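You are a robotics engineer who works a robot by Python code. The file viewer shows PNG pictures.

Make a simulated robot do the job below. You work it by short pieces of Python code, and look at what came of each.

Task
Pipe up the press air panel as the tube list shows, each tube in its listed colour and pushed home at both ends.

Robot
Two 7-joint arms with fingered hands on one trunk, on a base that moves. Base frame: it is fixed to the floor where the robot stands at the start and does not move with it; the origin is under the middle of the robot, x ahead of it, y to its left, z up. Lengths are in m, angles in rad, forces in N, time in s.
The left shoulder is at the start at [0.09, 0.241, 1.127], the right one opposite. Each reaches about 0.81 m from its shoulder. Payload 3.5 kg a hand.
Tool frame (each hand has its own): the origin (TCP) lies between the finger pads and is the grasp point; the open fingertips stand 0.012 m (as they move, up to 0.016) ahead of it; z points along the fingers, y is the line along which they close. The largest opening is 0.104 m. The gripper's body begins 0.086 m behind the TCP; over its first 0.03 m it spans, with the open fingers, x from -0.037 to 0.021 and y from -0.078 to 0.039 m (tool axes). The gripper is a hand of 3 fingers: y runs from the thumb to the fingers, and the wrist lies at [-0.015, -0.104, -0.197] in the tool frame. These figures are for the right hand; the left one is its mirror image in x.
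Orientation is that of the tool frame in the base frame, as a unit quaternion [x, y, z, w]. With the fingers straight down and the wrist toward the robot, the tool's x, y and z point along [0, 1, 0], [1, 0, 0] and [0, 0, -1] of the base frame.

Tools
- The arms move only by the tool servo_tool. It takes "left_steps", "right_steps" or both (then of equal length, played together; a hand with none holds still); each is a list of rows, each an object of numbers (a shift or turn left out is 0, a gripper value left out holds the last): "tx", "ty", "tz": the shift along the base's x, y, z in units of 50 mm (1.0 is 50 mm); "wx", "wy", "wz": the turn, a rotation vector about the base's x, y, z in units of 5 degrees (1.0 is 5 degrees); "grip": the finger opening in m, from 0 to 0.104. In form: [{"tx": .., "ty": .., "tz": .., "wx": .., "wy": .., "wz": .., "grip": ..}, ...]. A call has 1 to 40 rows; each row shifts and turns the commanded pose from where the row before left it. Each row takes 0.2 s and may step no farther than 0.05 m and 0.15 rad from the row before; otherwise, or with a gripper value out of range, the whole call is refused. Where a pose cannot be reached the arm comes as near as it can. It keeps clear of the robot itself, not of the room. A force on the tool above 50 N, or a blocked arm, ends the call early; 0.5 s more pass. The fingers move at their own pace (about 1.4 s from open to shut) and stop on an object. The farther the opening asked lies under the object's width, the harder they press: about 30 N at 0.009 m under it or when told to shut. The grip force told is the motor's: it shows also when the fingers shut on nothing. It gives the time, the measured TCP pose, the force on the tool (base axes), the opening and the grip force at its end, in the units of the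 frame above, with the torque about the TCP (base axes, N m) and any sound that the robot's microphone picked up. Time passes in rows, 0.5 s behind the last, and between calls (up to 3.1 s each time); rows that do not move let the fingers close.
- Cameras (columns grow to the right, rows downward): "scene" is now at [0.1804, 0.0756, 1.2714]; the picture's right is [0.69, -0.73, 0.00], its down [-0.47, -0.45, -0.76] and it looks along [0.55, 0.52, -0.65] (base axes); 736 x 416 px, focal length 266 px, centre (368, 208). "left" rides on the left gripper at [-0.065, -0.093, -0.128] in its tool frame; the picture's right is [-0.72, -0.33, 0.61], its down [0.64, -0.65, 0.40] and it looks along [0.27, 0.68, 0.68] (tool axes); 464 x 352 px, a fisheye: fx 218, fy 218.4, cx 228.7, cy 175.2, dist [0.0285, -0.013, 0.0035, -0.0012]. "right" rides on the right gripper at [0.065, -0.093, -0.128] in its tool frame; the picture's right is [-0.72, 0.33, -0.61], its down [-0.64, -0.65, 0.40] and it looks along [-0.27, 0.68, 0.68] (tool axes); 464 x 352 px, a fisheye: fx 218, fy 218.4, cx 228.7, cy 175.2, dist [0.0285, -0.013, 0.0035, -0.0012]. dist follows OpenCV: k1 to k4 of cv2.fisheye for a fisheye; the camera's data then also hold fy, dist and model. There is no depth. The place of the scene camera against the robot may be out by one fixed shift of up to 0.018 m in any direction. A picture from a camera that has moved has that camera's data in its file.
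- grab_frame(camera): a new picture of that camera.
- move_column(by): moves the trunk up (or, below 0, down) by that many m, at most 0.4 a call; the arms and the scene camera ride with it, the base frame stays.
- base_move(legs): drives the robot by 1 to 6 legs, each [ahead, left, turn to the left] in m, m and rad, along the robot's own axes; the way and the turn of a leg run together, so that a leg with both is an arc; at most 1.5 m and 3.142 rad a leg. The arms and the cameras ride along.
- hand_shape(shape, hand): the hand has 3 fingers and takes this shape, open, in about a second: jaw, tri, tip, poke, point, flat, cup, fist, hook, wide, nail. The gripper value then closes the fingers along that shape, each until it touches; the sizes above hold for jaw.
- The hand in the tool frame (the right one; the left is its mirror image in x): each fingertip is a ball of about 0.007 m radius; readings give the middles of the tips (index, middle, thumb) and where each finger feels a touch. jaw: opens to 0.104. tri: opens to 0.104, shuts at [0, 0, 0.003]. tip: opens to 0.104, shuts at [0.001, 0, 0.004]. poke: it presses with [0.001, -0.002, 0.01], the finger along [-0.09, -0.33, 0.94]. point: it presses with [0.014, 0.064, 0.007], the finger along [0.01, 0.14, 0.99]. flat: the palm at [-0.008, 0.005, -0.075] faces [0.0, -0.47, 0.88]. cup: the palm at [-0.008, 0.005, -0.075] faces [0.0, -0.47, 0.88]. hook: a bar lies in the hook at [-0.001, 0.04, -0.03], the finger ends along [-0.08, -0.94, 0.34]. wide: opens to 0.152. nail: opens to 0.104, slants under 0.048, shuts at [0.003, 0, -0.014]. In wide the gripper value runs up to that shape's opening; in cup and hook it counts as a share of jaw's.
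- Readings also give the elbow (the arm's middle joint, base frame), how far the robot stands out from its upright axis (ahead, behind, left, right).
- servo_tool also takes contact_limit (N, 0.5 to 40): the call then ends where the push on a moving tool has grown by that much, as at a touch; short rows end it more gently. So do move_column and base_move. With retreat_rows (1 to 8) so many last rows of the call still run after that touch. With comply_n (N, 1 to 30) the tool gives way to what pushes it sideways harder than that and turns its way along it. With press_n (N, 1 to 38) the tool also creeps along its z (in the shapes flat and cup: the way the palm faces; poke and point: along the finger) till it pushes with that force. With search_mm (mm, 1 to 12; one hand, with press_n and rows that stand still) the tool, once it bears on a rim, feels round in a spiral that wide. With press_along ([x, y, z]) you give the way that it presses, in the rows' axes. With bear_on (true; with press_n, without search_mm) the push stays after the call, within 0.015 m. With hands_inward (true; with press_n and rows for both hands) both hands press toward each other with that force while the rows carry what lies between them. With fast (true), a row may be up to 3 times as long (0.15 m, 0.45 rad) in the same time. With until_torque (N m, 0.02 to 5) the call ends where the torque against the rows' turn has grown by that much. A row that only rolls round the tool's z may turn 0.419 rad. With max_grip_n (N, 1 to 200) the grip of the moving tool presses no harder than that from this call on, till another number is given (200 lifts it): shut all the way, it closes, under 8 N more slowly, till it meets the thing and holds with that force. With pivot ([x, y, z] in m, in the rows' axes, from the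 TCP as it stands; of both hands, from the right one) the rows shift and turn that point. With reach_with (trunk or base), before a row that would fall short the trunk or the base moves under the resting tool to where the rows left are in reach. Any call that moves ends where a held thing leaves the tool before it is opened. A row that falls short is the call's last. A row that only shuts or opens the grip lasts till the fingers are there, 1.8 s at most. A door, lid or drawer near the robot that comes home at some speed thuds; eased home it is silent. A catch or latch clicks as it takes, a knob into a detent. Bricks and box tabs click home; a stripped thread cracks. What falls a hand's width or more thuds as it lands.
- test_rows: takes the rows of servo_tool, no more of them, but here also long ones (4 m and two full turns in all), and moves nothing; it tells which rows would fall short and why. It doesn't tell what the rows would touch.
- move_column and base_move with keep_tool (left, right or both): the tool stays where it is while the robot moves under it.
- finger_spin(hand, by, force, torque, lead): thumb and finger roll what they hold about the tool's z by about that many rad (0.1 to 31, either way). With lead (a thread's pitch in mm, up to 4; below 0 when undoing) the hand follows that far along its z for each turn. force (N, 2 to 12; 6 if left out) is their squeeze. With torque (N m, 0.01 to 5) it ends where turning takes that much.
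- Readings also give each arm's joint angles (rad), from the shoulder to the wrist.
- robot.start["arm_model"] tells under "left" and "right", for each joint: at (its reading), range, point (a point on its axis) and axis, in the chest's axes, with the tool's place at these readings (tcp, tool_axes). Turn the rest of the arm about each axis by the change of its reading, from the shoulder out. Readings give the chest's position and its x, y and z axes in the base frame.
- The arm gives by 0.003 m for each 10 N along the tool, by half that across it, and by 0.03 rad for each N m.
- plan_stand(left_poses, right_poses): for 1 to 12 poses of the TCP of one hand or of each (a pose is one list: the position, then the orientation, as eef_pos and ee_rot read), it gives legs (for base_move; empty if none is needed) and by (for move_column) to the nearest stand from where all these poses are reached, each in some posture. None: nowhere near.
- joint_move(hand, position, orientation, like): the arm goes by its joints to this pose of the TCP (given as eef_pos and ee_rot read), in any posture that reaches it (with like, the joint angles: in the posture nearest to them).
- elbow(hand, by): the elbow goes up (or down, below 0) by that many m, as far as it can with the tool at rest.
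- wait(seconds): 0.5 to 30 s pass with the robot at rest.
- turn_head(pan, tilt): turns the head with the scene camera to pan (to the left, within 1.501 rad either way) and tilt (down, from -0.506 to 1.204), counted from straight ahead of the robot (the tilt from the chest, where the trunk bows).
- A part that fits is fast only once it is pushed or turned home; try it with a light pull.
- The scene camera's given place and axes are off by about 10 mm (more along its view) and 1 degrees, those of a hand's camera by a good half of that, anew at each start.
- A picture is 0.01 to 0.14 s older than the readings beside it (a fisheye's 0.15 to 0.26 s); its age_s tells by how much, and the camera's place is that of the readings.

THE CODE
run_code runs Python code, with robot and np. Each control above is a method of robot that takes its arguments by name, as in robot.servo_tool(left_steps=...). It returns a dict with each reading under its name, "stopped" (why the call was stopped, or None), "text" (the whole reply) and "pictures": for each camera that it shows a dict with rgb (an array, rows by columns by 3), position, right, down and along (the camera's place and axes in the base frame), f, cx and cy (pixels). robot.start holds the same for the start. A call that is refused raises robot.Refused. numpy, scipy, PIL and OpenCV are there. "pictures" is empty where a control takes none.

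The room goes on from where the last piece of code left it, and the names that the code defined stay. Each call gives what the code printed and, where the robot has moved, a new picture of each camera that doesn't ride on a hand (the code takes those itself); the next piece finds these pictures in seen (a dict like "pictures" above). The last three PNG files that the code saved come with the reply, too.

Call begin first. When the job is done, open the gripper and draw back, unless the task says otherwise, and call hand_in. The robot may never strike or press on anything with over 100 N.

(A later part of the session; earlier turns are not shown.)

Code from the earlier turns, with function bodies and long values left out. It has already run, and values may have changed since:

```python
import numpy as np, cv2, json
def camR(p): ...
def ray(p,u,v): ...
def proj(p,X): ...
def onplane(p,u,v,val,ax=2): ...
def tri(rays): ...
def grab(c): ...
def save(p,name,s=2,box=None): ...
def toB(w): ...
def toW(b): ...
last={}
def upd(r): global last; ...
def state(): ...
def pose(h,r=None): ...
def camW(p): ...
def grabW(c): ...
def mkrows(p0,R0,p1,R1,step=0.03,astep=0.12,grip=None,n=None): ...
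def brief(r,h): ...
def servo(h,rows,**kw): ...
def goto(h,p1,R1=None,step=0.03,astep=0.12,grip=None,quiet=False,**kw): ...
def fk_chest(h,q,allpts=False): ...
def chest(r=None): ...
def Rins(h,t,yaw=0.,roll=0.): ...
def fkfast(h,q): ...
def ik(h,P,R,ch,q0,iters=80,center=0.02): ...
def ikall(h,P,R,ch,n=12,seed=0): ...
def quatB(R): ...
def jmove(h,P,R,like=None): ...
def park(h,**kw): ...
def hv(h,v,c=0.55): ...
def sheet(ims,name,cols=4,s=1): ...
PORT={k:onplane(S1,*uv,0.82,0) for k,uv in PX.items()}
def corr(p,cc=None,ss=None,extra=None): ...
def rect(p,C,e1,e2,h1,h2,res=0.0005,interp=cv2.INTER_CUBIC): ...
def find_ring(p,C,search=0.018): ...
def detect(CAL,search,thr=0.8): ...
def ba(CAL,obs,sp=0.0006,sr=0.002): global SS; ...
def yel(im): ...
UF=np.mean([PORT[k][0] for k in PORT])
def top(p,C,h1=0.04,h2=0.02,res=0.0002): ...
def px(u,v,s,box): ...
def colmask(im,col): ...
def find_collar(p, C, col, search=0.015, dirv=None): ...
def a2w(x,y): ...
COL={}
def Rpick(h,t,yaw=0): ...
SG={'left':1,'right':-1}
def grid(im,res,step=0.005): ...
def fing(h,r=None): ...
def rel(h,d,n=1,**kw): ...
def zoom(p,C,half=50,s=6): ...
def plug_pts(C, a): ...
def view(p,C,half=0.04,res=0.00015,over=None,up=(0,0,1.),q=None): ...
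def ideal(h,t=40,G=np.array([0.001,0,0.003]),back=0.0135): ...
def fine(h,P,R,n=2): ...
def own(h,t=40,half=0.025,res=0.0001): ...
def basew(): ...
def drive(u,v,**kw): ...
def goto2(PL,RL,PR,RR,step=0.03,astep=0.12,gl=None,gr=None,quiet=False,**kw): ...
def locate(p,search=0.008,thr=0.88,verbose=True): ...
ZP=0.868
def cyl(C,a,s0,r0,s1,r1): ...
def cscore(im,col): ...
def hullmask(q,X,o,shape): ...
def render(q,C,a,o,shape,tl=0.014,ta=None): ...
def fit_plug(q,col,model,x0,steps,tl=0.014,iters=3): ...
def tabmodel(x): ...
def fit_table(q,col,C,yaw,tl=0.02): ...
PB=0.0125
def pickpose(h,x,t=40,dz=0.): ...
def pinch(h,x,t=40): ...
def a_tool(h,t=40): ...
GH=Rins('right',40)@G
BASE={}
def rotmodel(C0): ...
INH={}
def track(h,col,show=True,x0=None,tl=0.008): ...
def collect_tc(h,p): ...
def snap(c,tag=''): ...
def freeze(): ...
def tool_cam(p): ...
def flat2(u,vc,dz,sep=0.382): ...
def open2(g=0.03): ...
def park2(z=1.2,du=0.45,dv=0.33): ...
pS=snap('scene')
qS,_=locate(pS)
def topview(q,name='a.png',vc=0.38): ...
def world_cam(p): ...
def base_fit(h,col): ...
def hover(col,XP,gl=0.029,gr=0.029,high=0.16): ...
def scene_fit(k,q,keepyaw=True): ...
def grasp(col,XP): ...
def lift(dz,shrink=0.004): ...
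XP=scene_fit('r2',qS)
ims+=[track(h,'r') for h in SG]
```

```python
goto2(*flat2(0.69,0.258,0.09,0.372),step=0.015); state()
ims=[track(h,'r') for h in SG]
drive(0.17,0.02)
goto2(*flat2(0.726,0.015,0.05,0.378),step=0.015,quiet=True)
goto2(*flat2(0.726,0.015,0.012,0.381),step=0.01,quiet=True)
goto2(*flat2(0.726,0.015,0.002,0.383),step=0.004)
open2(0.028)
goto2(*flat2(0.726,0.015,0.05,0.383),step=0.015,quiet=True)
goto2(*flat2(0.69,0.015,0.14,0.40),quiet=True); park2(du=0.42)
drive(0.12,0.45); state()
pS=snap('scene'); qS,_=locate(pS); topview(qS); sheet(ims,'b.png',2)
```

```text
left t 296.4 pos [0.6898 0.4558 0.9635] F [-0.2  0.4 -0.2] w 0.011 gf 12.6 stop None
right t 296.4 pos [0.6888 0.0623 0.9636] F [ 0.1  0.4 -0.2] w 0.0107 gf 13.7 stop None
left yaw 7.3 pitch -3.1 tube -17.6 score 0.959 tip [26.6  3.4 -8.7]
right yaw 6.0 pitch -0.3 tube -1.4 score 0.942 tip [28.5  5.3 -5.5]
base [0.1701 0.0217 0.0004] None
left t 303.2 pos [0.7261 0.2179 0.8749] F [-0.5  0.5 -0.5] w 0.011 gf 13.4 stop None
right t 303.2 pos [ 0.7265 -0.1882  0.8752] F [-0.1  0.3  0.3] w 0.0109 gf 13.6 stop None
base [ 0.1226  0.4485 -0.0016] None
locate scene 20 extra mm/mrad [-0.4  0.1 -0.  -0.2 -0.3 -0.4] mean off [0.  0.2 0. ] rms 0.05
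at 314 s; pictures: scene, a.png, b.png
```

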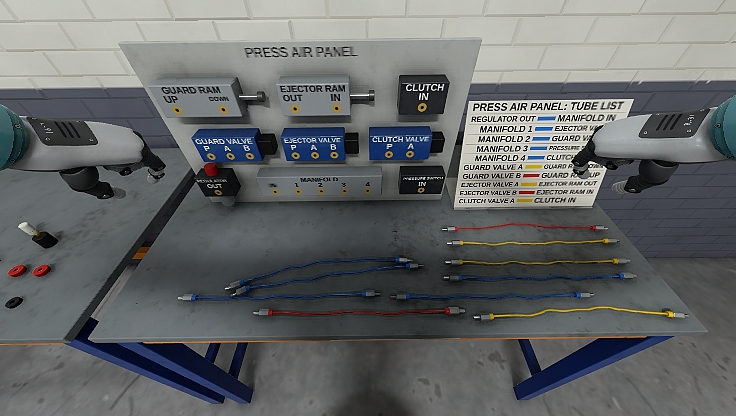

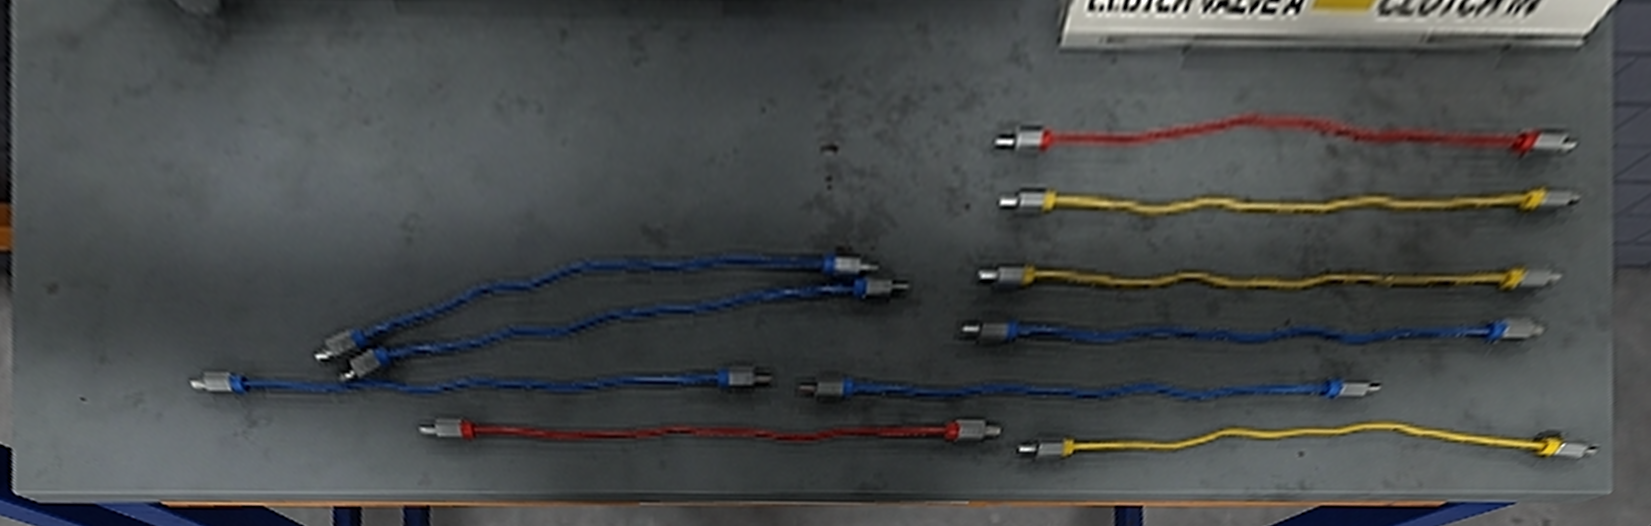

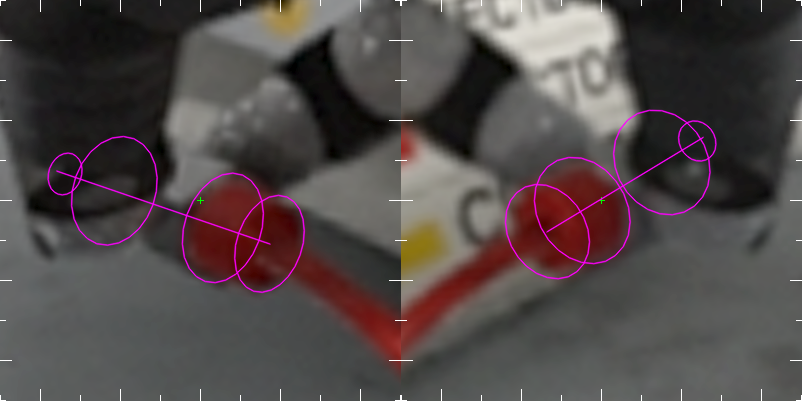

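```python
drive(0.15,0.56)
def sweep(h,path,t=15):
    R=Rpick(h,t); off=np.array([0.022,0,0])
    goto(h,np.r_[path[0],0.98]+off,R,grip=0.029,quiet=True); goto(h,np.r_[path[0],0.885]+off,R,quiet=True)
    r=rel(h,[0,0,-0.016],8,contact_limit=2.0); fing(h); z=pose(h)[0][2]+0.0015
    servo(h,[{'tz':0.0015/0.05}])
    for a,b in zip(path[:-1],path[1:]): rel(h,np.r_[np.array(b)-np.array(a),0],int(np.linalg.norm(np.array(b)-np.array(a))/0.006)+1)
    rel(h,[-0.006,0,0]); rel(h,[0,0,0.08],3); park(h,quiet=True)
sweep('right',[(0.616,0.45),(0.640,0.425),(0.668,0.405)])
sweep('left',[(0.580,0.68),(0.61,0.715),(0.655,0.735)])
state(); pS=snap('scene'); qS,_=locate(pS); topview(qS)
```

```text
base [0.1508 0.5562 0.0034] None
right t 321.6 pos [0.6386 0.4498 0.8726] F [-0.1  0.4  0.1] w 0.0279 gf 0.0 stop stopped in row 8 (right hand): the force on the tool changed by as much as was asked; the commanded pose now lies on the row's line, as far along as the tool got
  tips [[0.0001, 0.0218, 0.0039], [-0.0096, -0.0041, -0.047], [0.0002, -0.0227, 0.0025]] touch None w 0.0279 gf 0.0
right t 323.7 pos [0.6617 0.4249 0.8762] F [ 0.7 -0.3  0.2] w 0.0279 gf 0.1 stop None
right t 325.3 pos [0.6903 0.4049 0.8744] F [-0.1  0.   0.1] w 0.0279 gf 0.1 stop None
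right t 326.2 pos [0.6839 0.404  0.8738] F [-0.5 -0.2  0.7] w 0.0279 gf 0.1 stop None
right t 327.2 pos [0.6833 0.4044 0.9563] F [ 0.4 -0.4 -0.1] w 0.0279 gf 0.1 stop None
left t 335.5 pos [0.6025 0.6798 0.8743] F [-0.7  0.4  0.6] w 0.0292 gf 0.0 stop stopped in row 7 (left hand): the force on the tool changed by as much as was asked; the commanded pose now lies on the row's line, as far along as the tool got
  tips [[-0.0006, 0.022, 0.0042], [0.0093, -0.0029, -0.0482], [0.0001, -0.0232, 0.0032]] touch None w 0.0292 gf 0.0
left t 339.0 pos [0.6325 0.714  0.8778] F [-0.5  0.8  0.6] w 0.0295 gf 0.1 stop None
left t 341.1 pos [0.6766 0.7351 0.8759] F [-0.4  0.5 -0.1] w 0.0295 gf 0.0 stop None
left t 341.7 pos [0.672  0.7339 0.8776] F [ 0.   0.3 -0.1] w 0.0295 gf 0.1 stop None
left t 342.7 pos [0.6698 0.7346 0.9561] F [0.7 0.1 0.2] w 0.0295 gf 0.0 stop None
locate scene 20 extra mm/mrad [-0.2  0.2 -0.  -0.3 -0.  -0.4] mean off [0.  0.1 0.1] rms 0.04
at 346 s; pictures: scene, a.png
```

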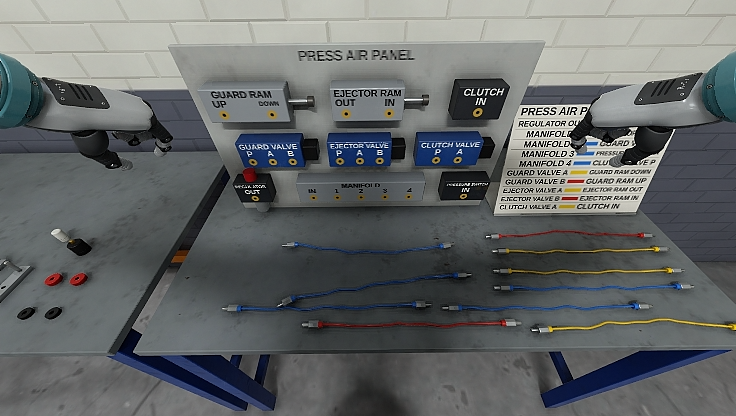

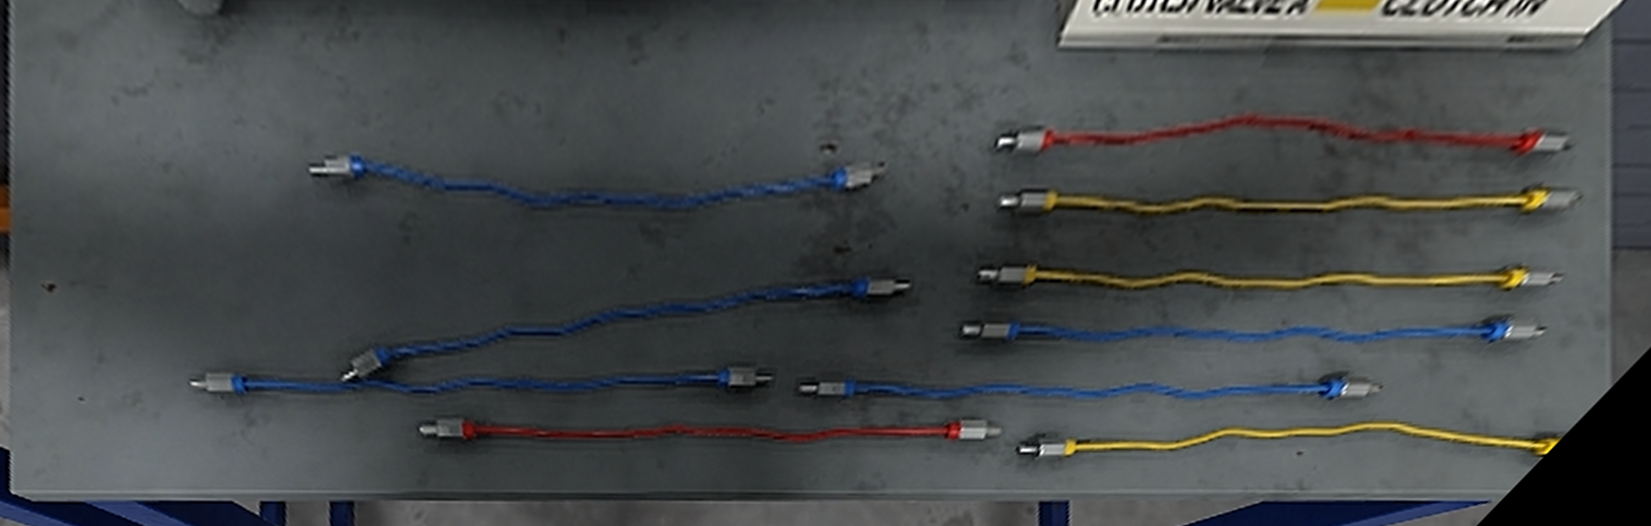

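```python
def tv(x,y,vc=0.38): return np.array([0.84-y*0.0008,vc+0.66-x*0.0008,ZP])
COL['b1']={'left':tv(357,166),'right':tv(840,179)}
drive(0.18,0.56); state(); qS,_=locate(snap('scene'))
XP=scene_fit('b1',qS,False); XP['left'][2]=np.radians(94); XP['right'][2]=np.radians(-80)
ims=hover('b',XP); sheet(ims,'a.png',2,2)
```

```text
base [0.1788 0.5632 0.0034] None
locate scene 20 extra mm/mrad [ 0.1  0.1 -0.1 -0.1 -0.  -0.4] mean off [0.  0.2 0. ] rms 0.04
b1 left [0.7075 0.7536] 81.7 0.967
b1 right [0.6965 0.3698] -82.0 0.964
[1.107, 0.298, -1.646, 1.323, 0.276, -1.613, 1.073] [1.079, 0.428, -1.66, 1.529, 0.169, -1.503, 0.972]
left hand-cam shift [-0.2 -0.1] dyaw -14.1 0.982
right hand-cam shift [ 1.7 -1.4] dyaw -0.9 0.987
at 351 s; pictures: scene, a.png
```

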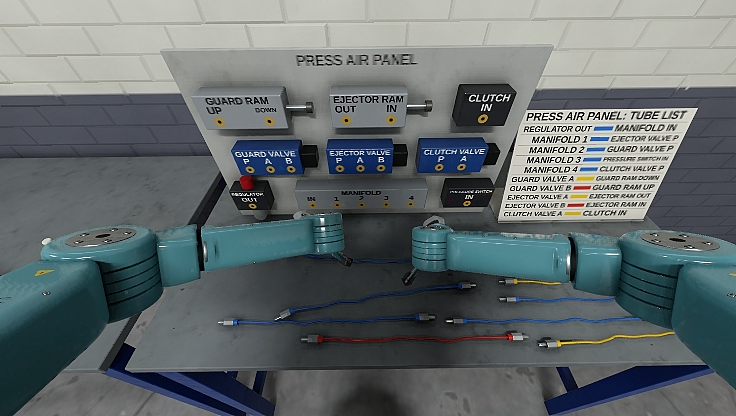

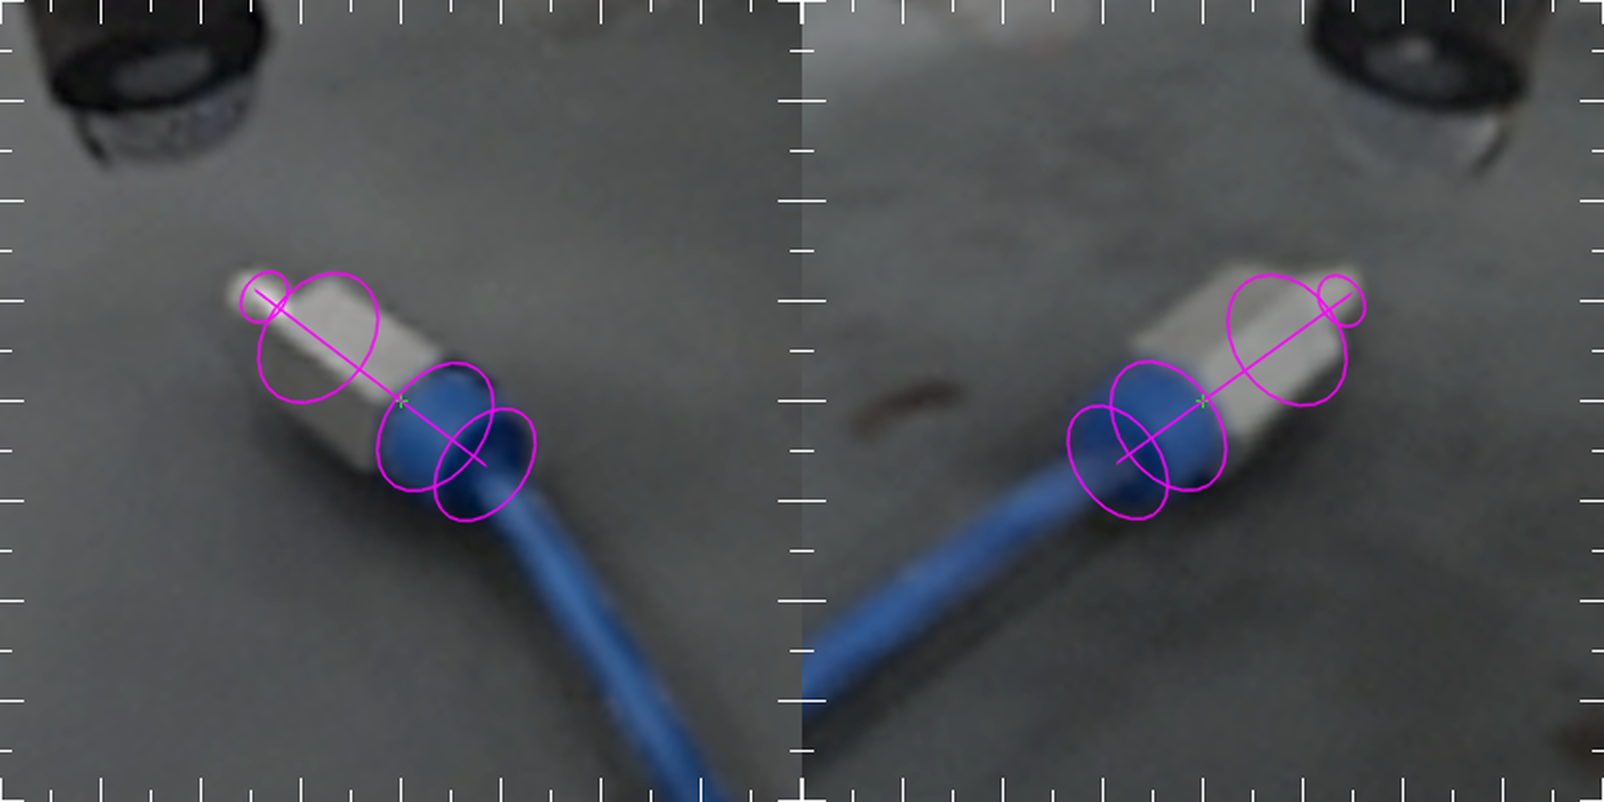

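```python
def touchdown(h,x,t=40):
    P,R=pickpose(h,x,t)
    goto(h,P+[0,0,0.005],R,step=0.004,quiet=True)
    p0=pose(h)[0]
    r=servo(h,mkrows(p0,R,[P[0],P[1],P[2]-0.005],R,n=6),contact_limit=2.0); zt=pose(h)[0][2]
    print(h,'touch z',round(zt,4),bool(r['stopped']),'xy err',((pose(h)[0]-P)[:2]*1000).round(1),r.get(h+'_touch'))
    servo(h,[{'tz':0.0014/0.05}]); return zt
def both(l,r_=None,**kw): return upd(robot.servo_tool(left_steps=l,right_steps=l if r_ is None else r_,**kw))
SNAPS={}
def base_fit(h,col):
    p=snap(h); SNAPS[h]=p; q=tool_cam(p); zz=0.5*(ZP-p['tool'][0][2])+0.5*(-0.0048)
    x,sc=fit_plug(q,col,lambda x:(np.array([x[0],x[1],zz]),np.array([1.,0,0]),np.array([np.cos(x[2]),np.sin(x[2]),0])),[GH[0]-PB,0,0],[0.002,0.002,0.05],tl=0.008)
    C=np.array([x[0],x[1],zz]); print(h,'base collar rel pinch',((C-GH)*1000).round(1),'tube yaw',round(np.degrees(x[2]),1),'sc',round(sc,3))
    return C,sc,p
def grasp(col,XP):
    goto2(*pickpose('left',XP['left'],dz=0.012),*pickpose('right',XP['right'],dz=0.012),step=0.01,quiet=True)
    for h in SG: touchdown(h,XP[h])
    print('z',[round(pose(h)[0][2],4) for h in SG])
    both([{'grip':0.024}]); r=both([{'grip':0.0},{},{},{}])
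    for h in SG: brief(r,h); fing(h)
    state()
    for h in SG: BASE[h]=base_fit(h,col)[0]
grasp('b',XP); ims=[track(h,'b') for h in SG]
lift(0.12,0.008); state()
ims+=[track(h,'b') for h in SG]; sheet(ims,'a.png',4)
```

```text
left touch z 0.8715 True xy err [1.1 0.1] [None, None, [-0.0029, -0.0259, 0.0119]]
right touch z 0.8715 True xy err [0.7 1.5] [None, None, [0.0031, -0.026, 0.0119]]
z [np.float64(0.8725), np.float64(0.8714)]
left t 361.8 pos [0.7083 0.7631 0.8725] F [-0.2 -0.   0.8] w 0.0091 gf 13.5 stop None
  tips [[-0.0006, 0.0118, 0.0037], [0.0089, -0.0032, -0.0586], [-0.0003, -0.0132, 0.003]] touch [[-0.0008, 0.0083, 0.0051], None, [-0.0007, -0.0073, 0.0031]] w 0.0091 gf 13.5
right t 361.8 pos [0.7002 0.3599 0.8718] F [0.2 0.3 1.2] w 0.011 gf 30.0 stop None
  tips [[0.0019, 0.0107, 0.0034], [-0.0095, -0.0025, -0.057], [-0.0003, -0.0124, 0.0015]] touch [[0.0005, 0.007, 0.0037], None, [0.0004, -0.0083, 0.0034]] w 0.011 gf 30.0
left base collar rel pinch [-12.7   1.5  -0.6] tube yaw -11.9 sc 0.971
right base collar rel pinch [-12.5   0.   -0.2] tube yaw -0.1 sc 0.974
left yaw 0.3 pitch 0.7 tube -11.3 score 0.970 tip [27.9  1.7 -4.3]
right yaw 0.2 pitch 0.4 tube -2.6 score 0.976 tip [28.1  0.1 -4.1]
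  tips [[-0.0006, 0.0118, 0.0037], [0.0089, -0.0032, -0.0586], [-0.0008, -0.0131, 0.0031]] touch [[-0.0012, 0.0078, 0.0049], None, [-0.0009, -0.0082, 0.0029]] w 0.009 gf 12.5
  tips [[0.0018, 0.011, 0.0044], [-0.0091, -0.0021, -0.06], [0.0022, -0.014, 0.0029]] touch [[0.0026, 0.0074, 0.0041], None, [0.0028, -0.0096, 0.0041]] w 0.0116 gf 13.7
left yaw 3.0 pitch 4.0 tube -16.5 score 0.956 tip [27.8  2.9 -2.9]
right yaw 0.6 pitch 5.5 tube -14.9 score 0.887 tip [28.   0.3 -1.8]
at 366 s; pictures: scene, a.png
```

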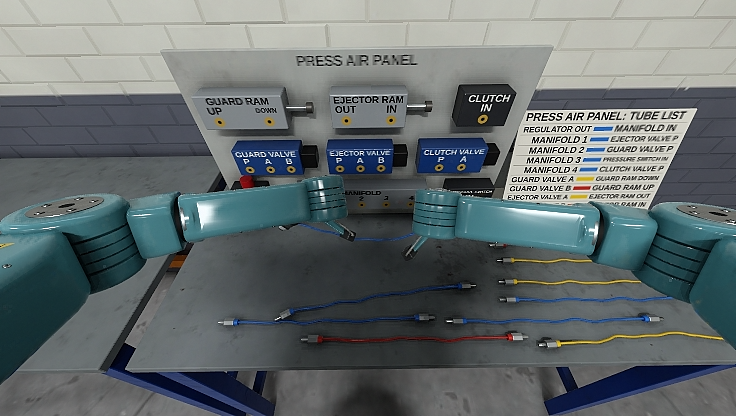

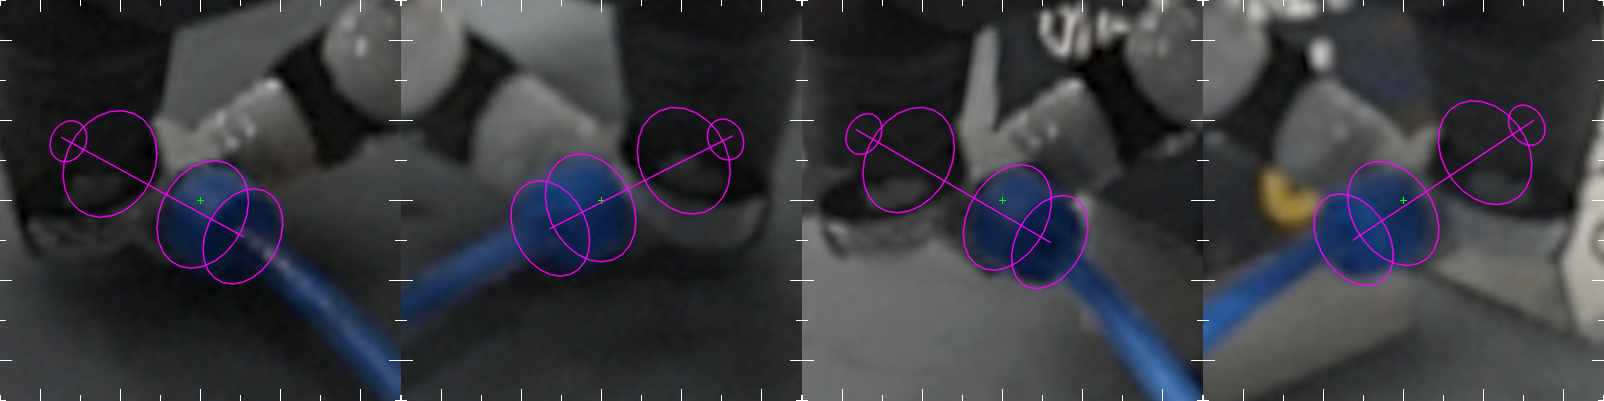

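```python
RI={h:Rins(h,40) for h in SG}
goto2(*flat2(0.69,0.56,0.22,0.37),quiet=True)
goto2([0.71,0.64,1.10],RI['left'],[0.71,0.48,1.10],RI['right'],step=0.02,astep=0.1,quiet=True)
drive(0.19,0.79)
TIP={h:GH+[0.026,0,-0.001] for h in SG}
def pre(h,K,gap=0.02): return np.array([UF-gap,PORT[K][1],PORT[K][2]])-TIP[h]
goto2(pre('left','REG',0.04)+[0,0,0.05],RI['left'],pre('right','M_IN',0.04)+[0,0,0.05],RI['right'],quiet=True)
goto2(pre('left','REG',0.025),RI['left'],pre('right','M_IN',0.025),RI['right'],step=0.01); state()
OTH={'left':'right','right':'left'}
def plug_world(h,P=None,R=None):
    if P is None: P,R=pose(h)
    Ri=R@RI[h].T; C,a,_=INH[h]; return P+Ri@C,Ri@a
def cam2tool(h,q):
    t=tool_cam(dict(q,cam=h)); Ri=camR(q)@camR(t).T; return q['position']-Ri@t['position'],Ri@RI[h]
def look(h,K,col):
    o=OTH[h]; v0=track(h,col)
    p=snap(h); q,x=locate(p); P,R=cam2tool(h,q) if x is not None else pose(h)
    print(' cam-based TCP - reading',((P-pose(h)[0])*1000).round(1))
    C,a=plug_world(h,P,R); tip=C+0.0385*a; print(' tip - port (mm)',((tip-PORT[K])*1000).round(1),'axis',a.round(3))
    po=snap(o); qo,_=locate(po)
    ctr=0.5*(tip+PORT[K])-[0.005,0,0]
    return [v0,view(po,ctr,0.03,0.00015,over=plug_pts(C,a),q=qo)[0],view(po,ctr,0.03,0.00015,q=qo)[0]]
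ims=look('left','REG','b')+look('right','M_IN','b'); sheet(ims,'a.png',3,1.5)
save(snap('left'),'b.png',2)
```

```text
base [ 0.1878  0.7902 -0.0016] None
left t 376.0 pos [0.7558 0.87   0.9483] F [-0.1 -1.   0.1] w 0.0099 gf 13.7 stop None
right t 376.0 pos [0.7549 0.7098 0.9512] F [-0.2  0.2 -0.1] w 0.012 gf 13.3 stop None
left yaw 6.4 pitch 8.7 tube -13.9 score 0.978 tip [27.4  4.4 -0.8]
locate: few 1
 cam-based TCP - reading [0. 0. 0.]
 tip - port (mm) [-25.2   3.9   4.3] axis [0.983 0.11  0.146]
locate: few 1
right yaw -3.9 pitch 10.0 tube 0.9 score 0.972 tip [27.7 -1.8  0.2]
locate: few 1
 cam-based TCP - reading [0. 0. 0.]
 tip - port (mm) [-25.6  -2.6   7.7] axis [ 0.983 -0.066  0.171]
locate: few 1
at 376 s; pictures: scene, a.png, b.png
```

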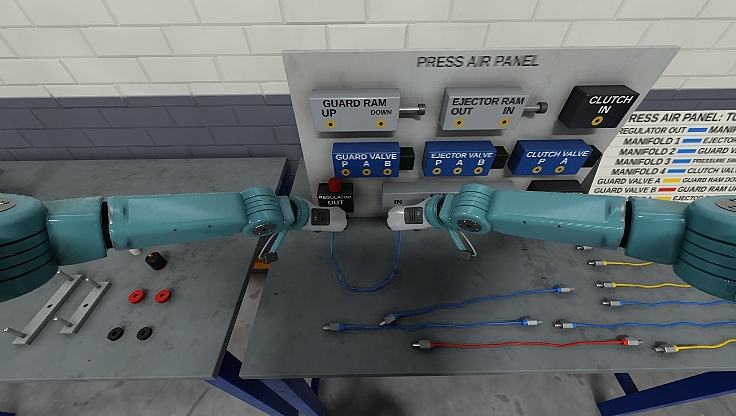

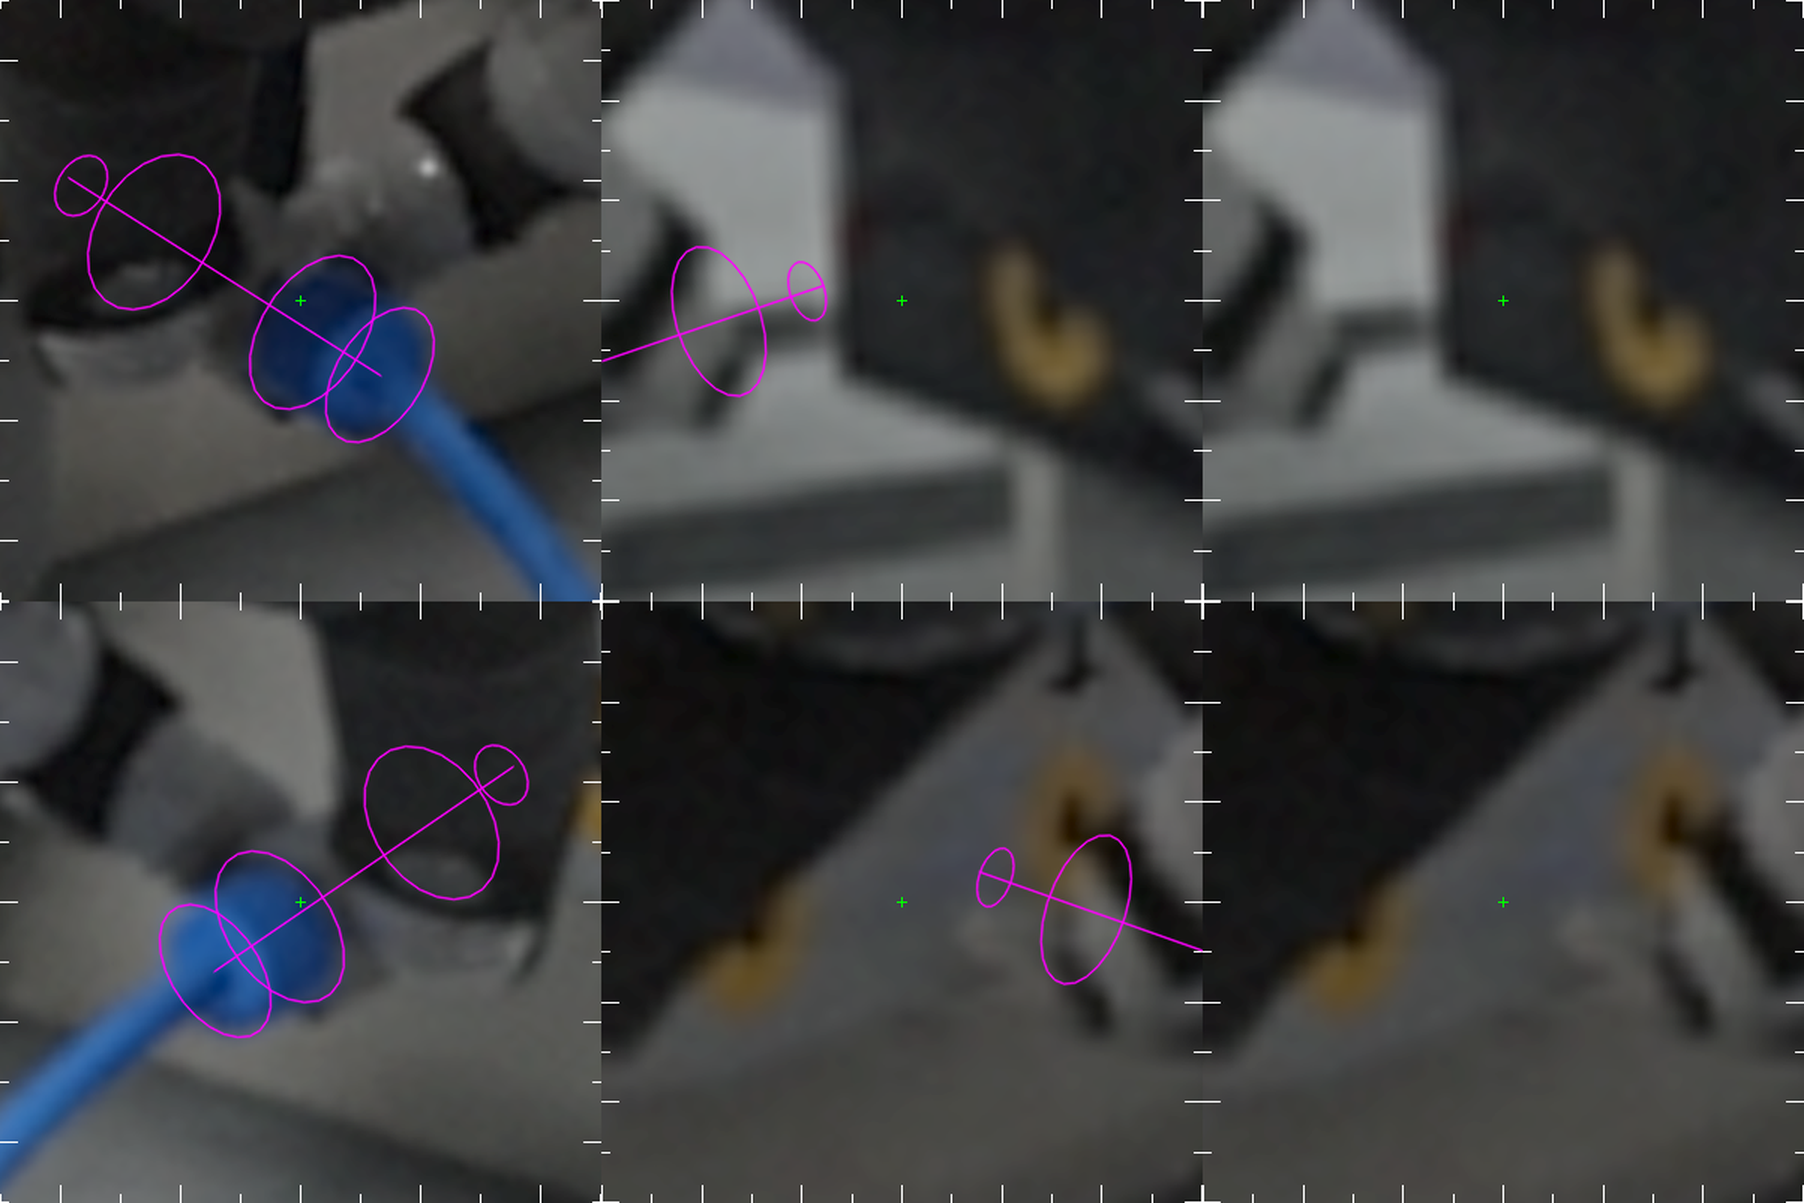

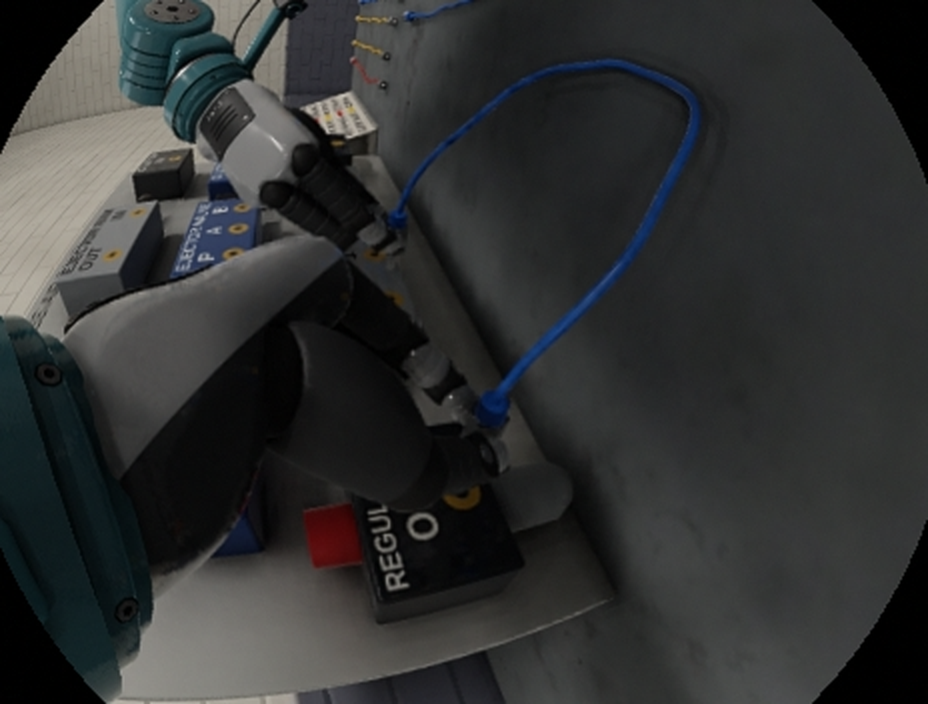

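```python
def shiftfit(h,col,p=None):
    p=p or snap(h); q=tool_cam(p); d=BASE[h]-q['position']; d/=np.linalg.norm(d)
    e1=np.cross(d,[0,0,1.]);e1/=np.linalg.norm(e1);e2=np.cross(d,e1)
    m=lambda x:(BASE[h]+x[0]*e1+x[1]*e2,np.array([1.,0,0]),np.array([np.cos(x[2]),np.sin(x[2]),0]))
    x,sc=fit_plug(q,col,m,[0,0,0],[0.002,0.002,0.1],0.006)
    print(h,'t',last['time'],'collar shift right/down mm',(x[:2]*1000).round(2),round(sc,3)); return x
for i in range(3):
    for h in SG: shiftfit(h,'b'); fing(h)
    upd(robot.wait(seconds=4))
ims=[]
for h in SG:
    for p in (SNAPS[h],snap(h)): ims.append(view(p,GH+[-0.004,0,0],0.025,0.000125,q=tool_cam(p))[0])
sheet(ims,'a.png',4)
```

```text
left t 376.5 collar shift right/down mm [0.99 1.31] 0.972
  tips [[-0.0006, 0.0118, 0.0037], [0.0097, -0.0021, -0.0594], [-0.0008, -0.0131, 0.0031]] touch [[-0.0006, 0.0073, 0.0053], None, [-0.0015, -0.008, 0.0036]] w 0.0099 gf 13.7
right t 376.5 collar shift right/down mm [-0.56  1.74] 0.964
  tips [[0.0014, 0.0116, 0.004], [-0.0087, -0.0024, -0.0591], [0.0009, -0.0119, 0.002]] touch [[0.0013, 0.0069, 0.0037], None, [0.0019, -0.0081, 0.0042]] w 0.012 gf 14.0
left t 380.5 collar shift right/down mm [0.12 1.17] 0.971
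  tips [[-0.0006, 0.0118, 0.0037], [0.0097, -0.0021, -0.0594], [0.0, -0.0141, 0.0028]] touch [[-0.0011, 0.0085, 0.0049], None, [-0.0003, -0.0076, 0.0031]] w 0.009 gf 13.5
right t 380.5 collar shift right/down mm [-0.56  1.79] 0.961
  tips [[0.0014, 0.0116, 0.004], [-0.0087, -0.0024, -0.0591], [0.0009, -0.0119, 0.002]] touch [[0.001, 0.0074, 0.0035], None, [0.0024, -0.0081, 0.0042]] w 0.012 gf 14.0
left t 384.5 collar shift right/down mm [0.43 1.2 ] 0.975
  tips [[-0.0006, 0.0118, 0.0037], [0.0097, -0.0021, -0.0594], [0.0, -0.0141, 0.0028]] touch [[-0.0005, 0.0079, 0.005], None, [-0.0008, -0.0077, 0.003]] w 0.0094 gf 13.3
right t 384.5 collar shift right/down mm [-0.47  1.77] 0.963
  tips [[0.0014, 0.0116, 0.004], [-0.0087, -0.0024, -0.0591], [0.0009, -0.0119, 0.002]] touch [[0.001, 0.0074, 0.0046], None, [0.0024, -0.0076, 0.0042]] w 0.012 gf 13.4
at 388 s; pictures: scene, a.png
```

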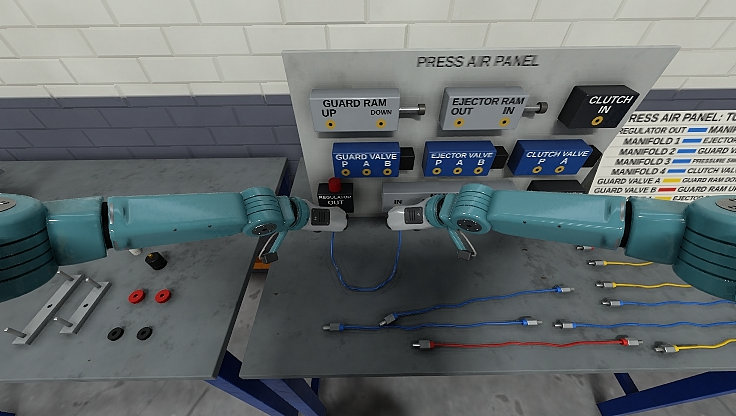

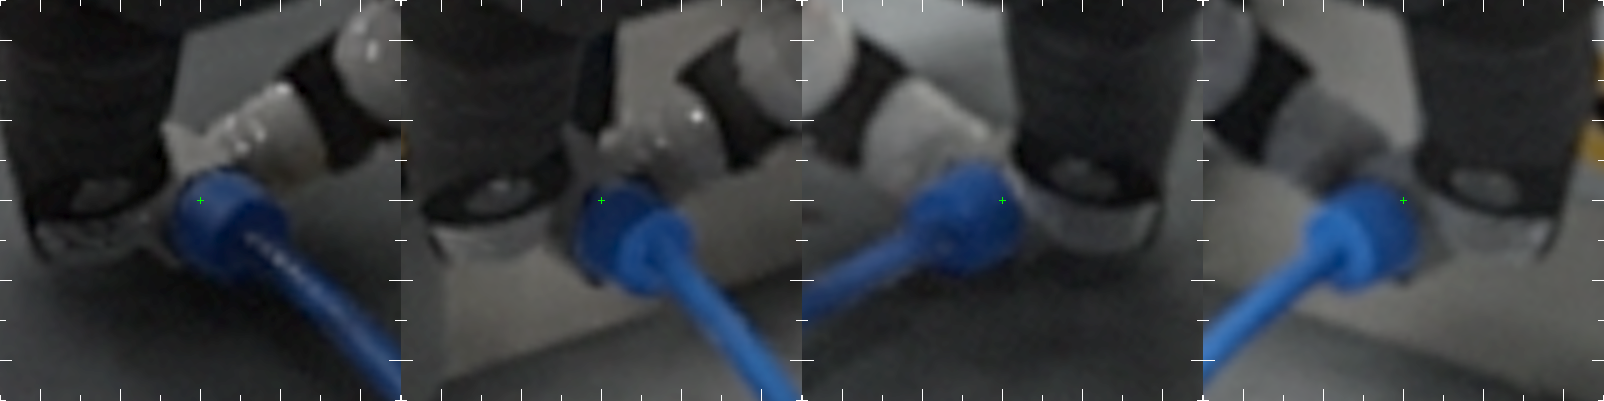

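```python
def side(h,K,half=0.025,res=0.0001,cam=None):
    po=snap(cam or OTH[h]); qo=corr(po)
    im,back=view(po,PORT[K]-[0.008,0,0],half,res,q=qo)
    im2,_=rect(qo,PORT[K],[0,-1,0],[0,0,-1],half,half,res); im2=np.clip(255*(im2/255.)**0.7,0,255).astype(np.uint8)
    d=PORT[K]-qo['position']; print('view from',po['cam'],'dist',round(np.linalg.norm(d),3),'dir',(d/np.linalg.norm(d)).round(2))
    return [im,grid(im2,res)]
goto('right',[0.70,0.735,1.0],RI['right'],step=0.015)
rel('left',[0.018,0,-0.0025],4); state()
sheet(side('left','REG'),'a.png',2,1.5); save(snap('right'),'b.png',2)
```

```text
right t 390.2 pos [0.6993 0.7346 0.9982] F [-0.4  0.7  0.4] w 0.0121 gf 13.9 stop None
left t 391.4 pos [0.7651 0.871  0.9465] F [ 0.  -0.5 -0.8] w 0.0095 gf 13.1 stop stopped in row 4 (right hand): the held thing left the tool; the commanded pose is now the measured one
view from right dist 0.35 dir [ 0.69  0.65 -0.32]
at 393 s; pictures: scene, a.png, b.png
```

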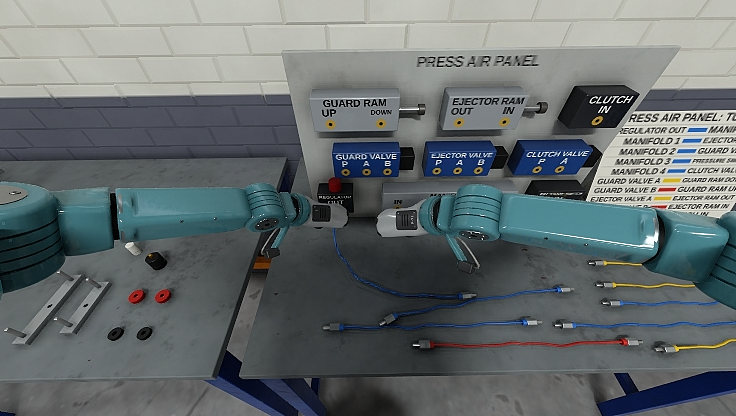

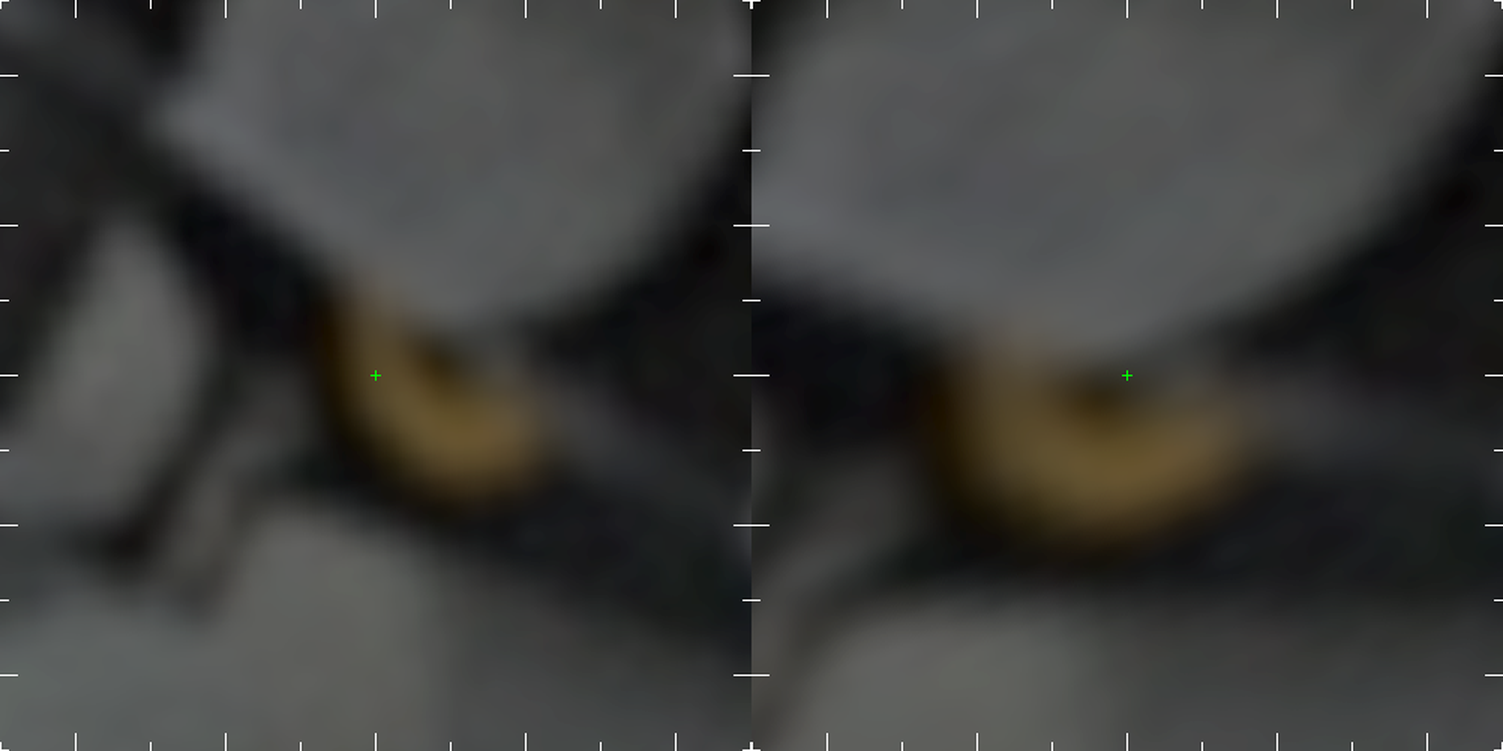

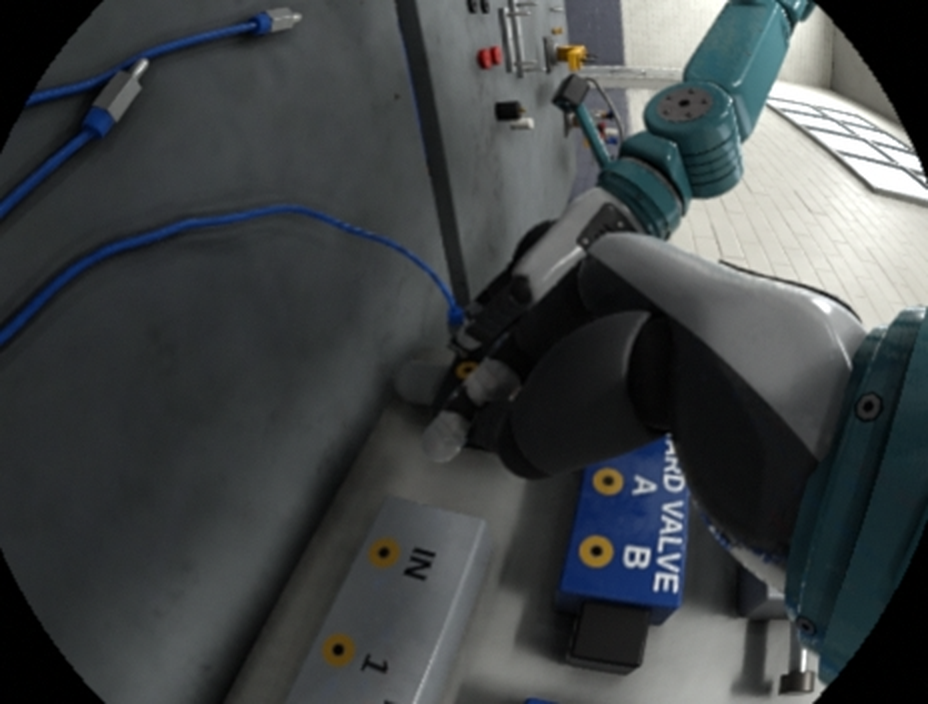

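```python
servo('right',[{'grip':0.03}])
goto('right',[0.755,0.715,1.0],Rins('right',52,-8),step=0.015); state(); fing('left'); shiftfit('left','b')
sheet(side('left','REG'),'a.png',2,1.5); save(snap('right'),'b.png',2); print(pose('left')[0]-PORT['REG'])
```

```text
right t 395.4 pos [0.7546 0.7148 0.9993] F [ 0.1 -0.8 -0.4] w 0.0283 gf 0.0 stop None
  tips [[-0.0006, 0.0118, 0.0037], [0.0097, -0.0021, -0.0594], [-0.001, -0.0126, 0.0033]] touch [[-0.0009, 0.008, 0.005], None, [-0.0016, -0.0082, 0.0041]] w 0.0095 gf 13.8
left t 395.9 collar shift right/down mm [0.64 1.37] 0.973
view from right dist 0.318 dir [ 0.64  0.72 -0.27]
[-0.0415  0.0002  0.0037]
at 396 s; pictures: scene, a.png, b.png
```

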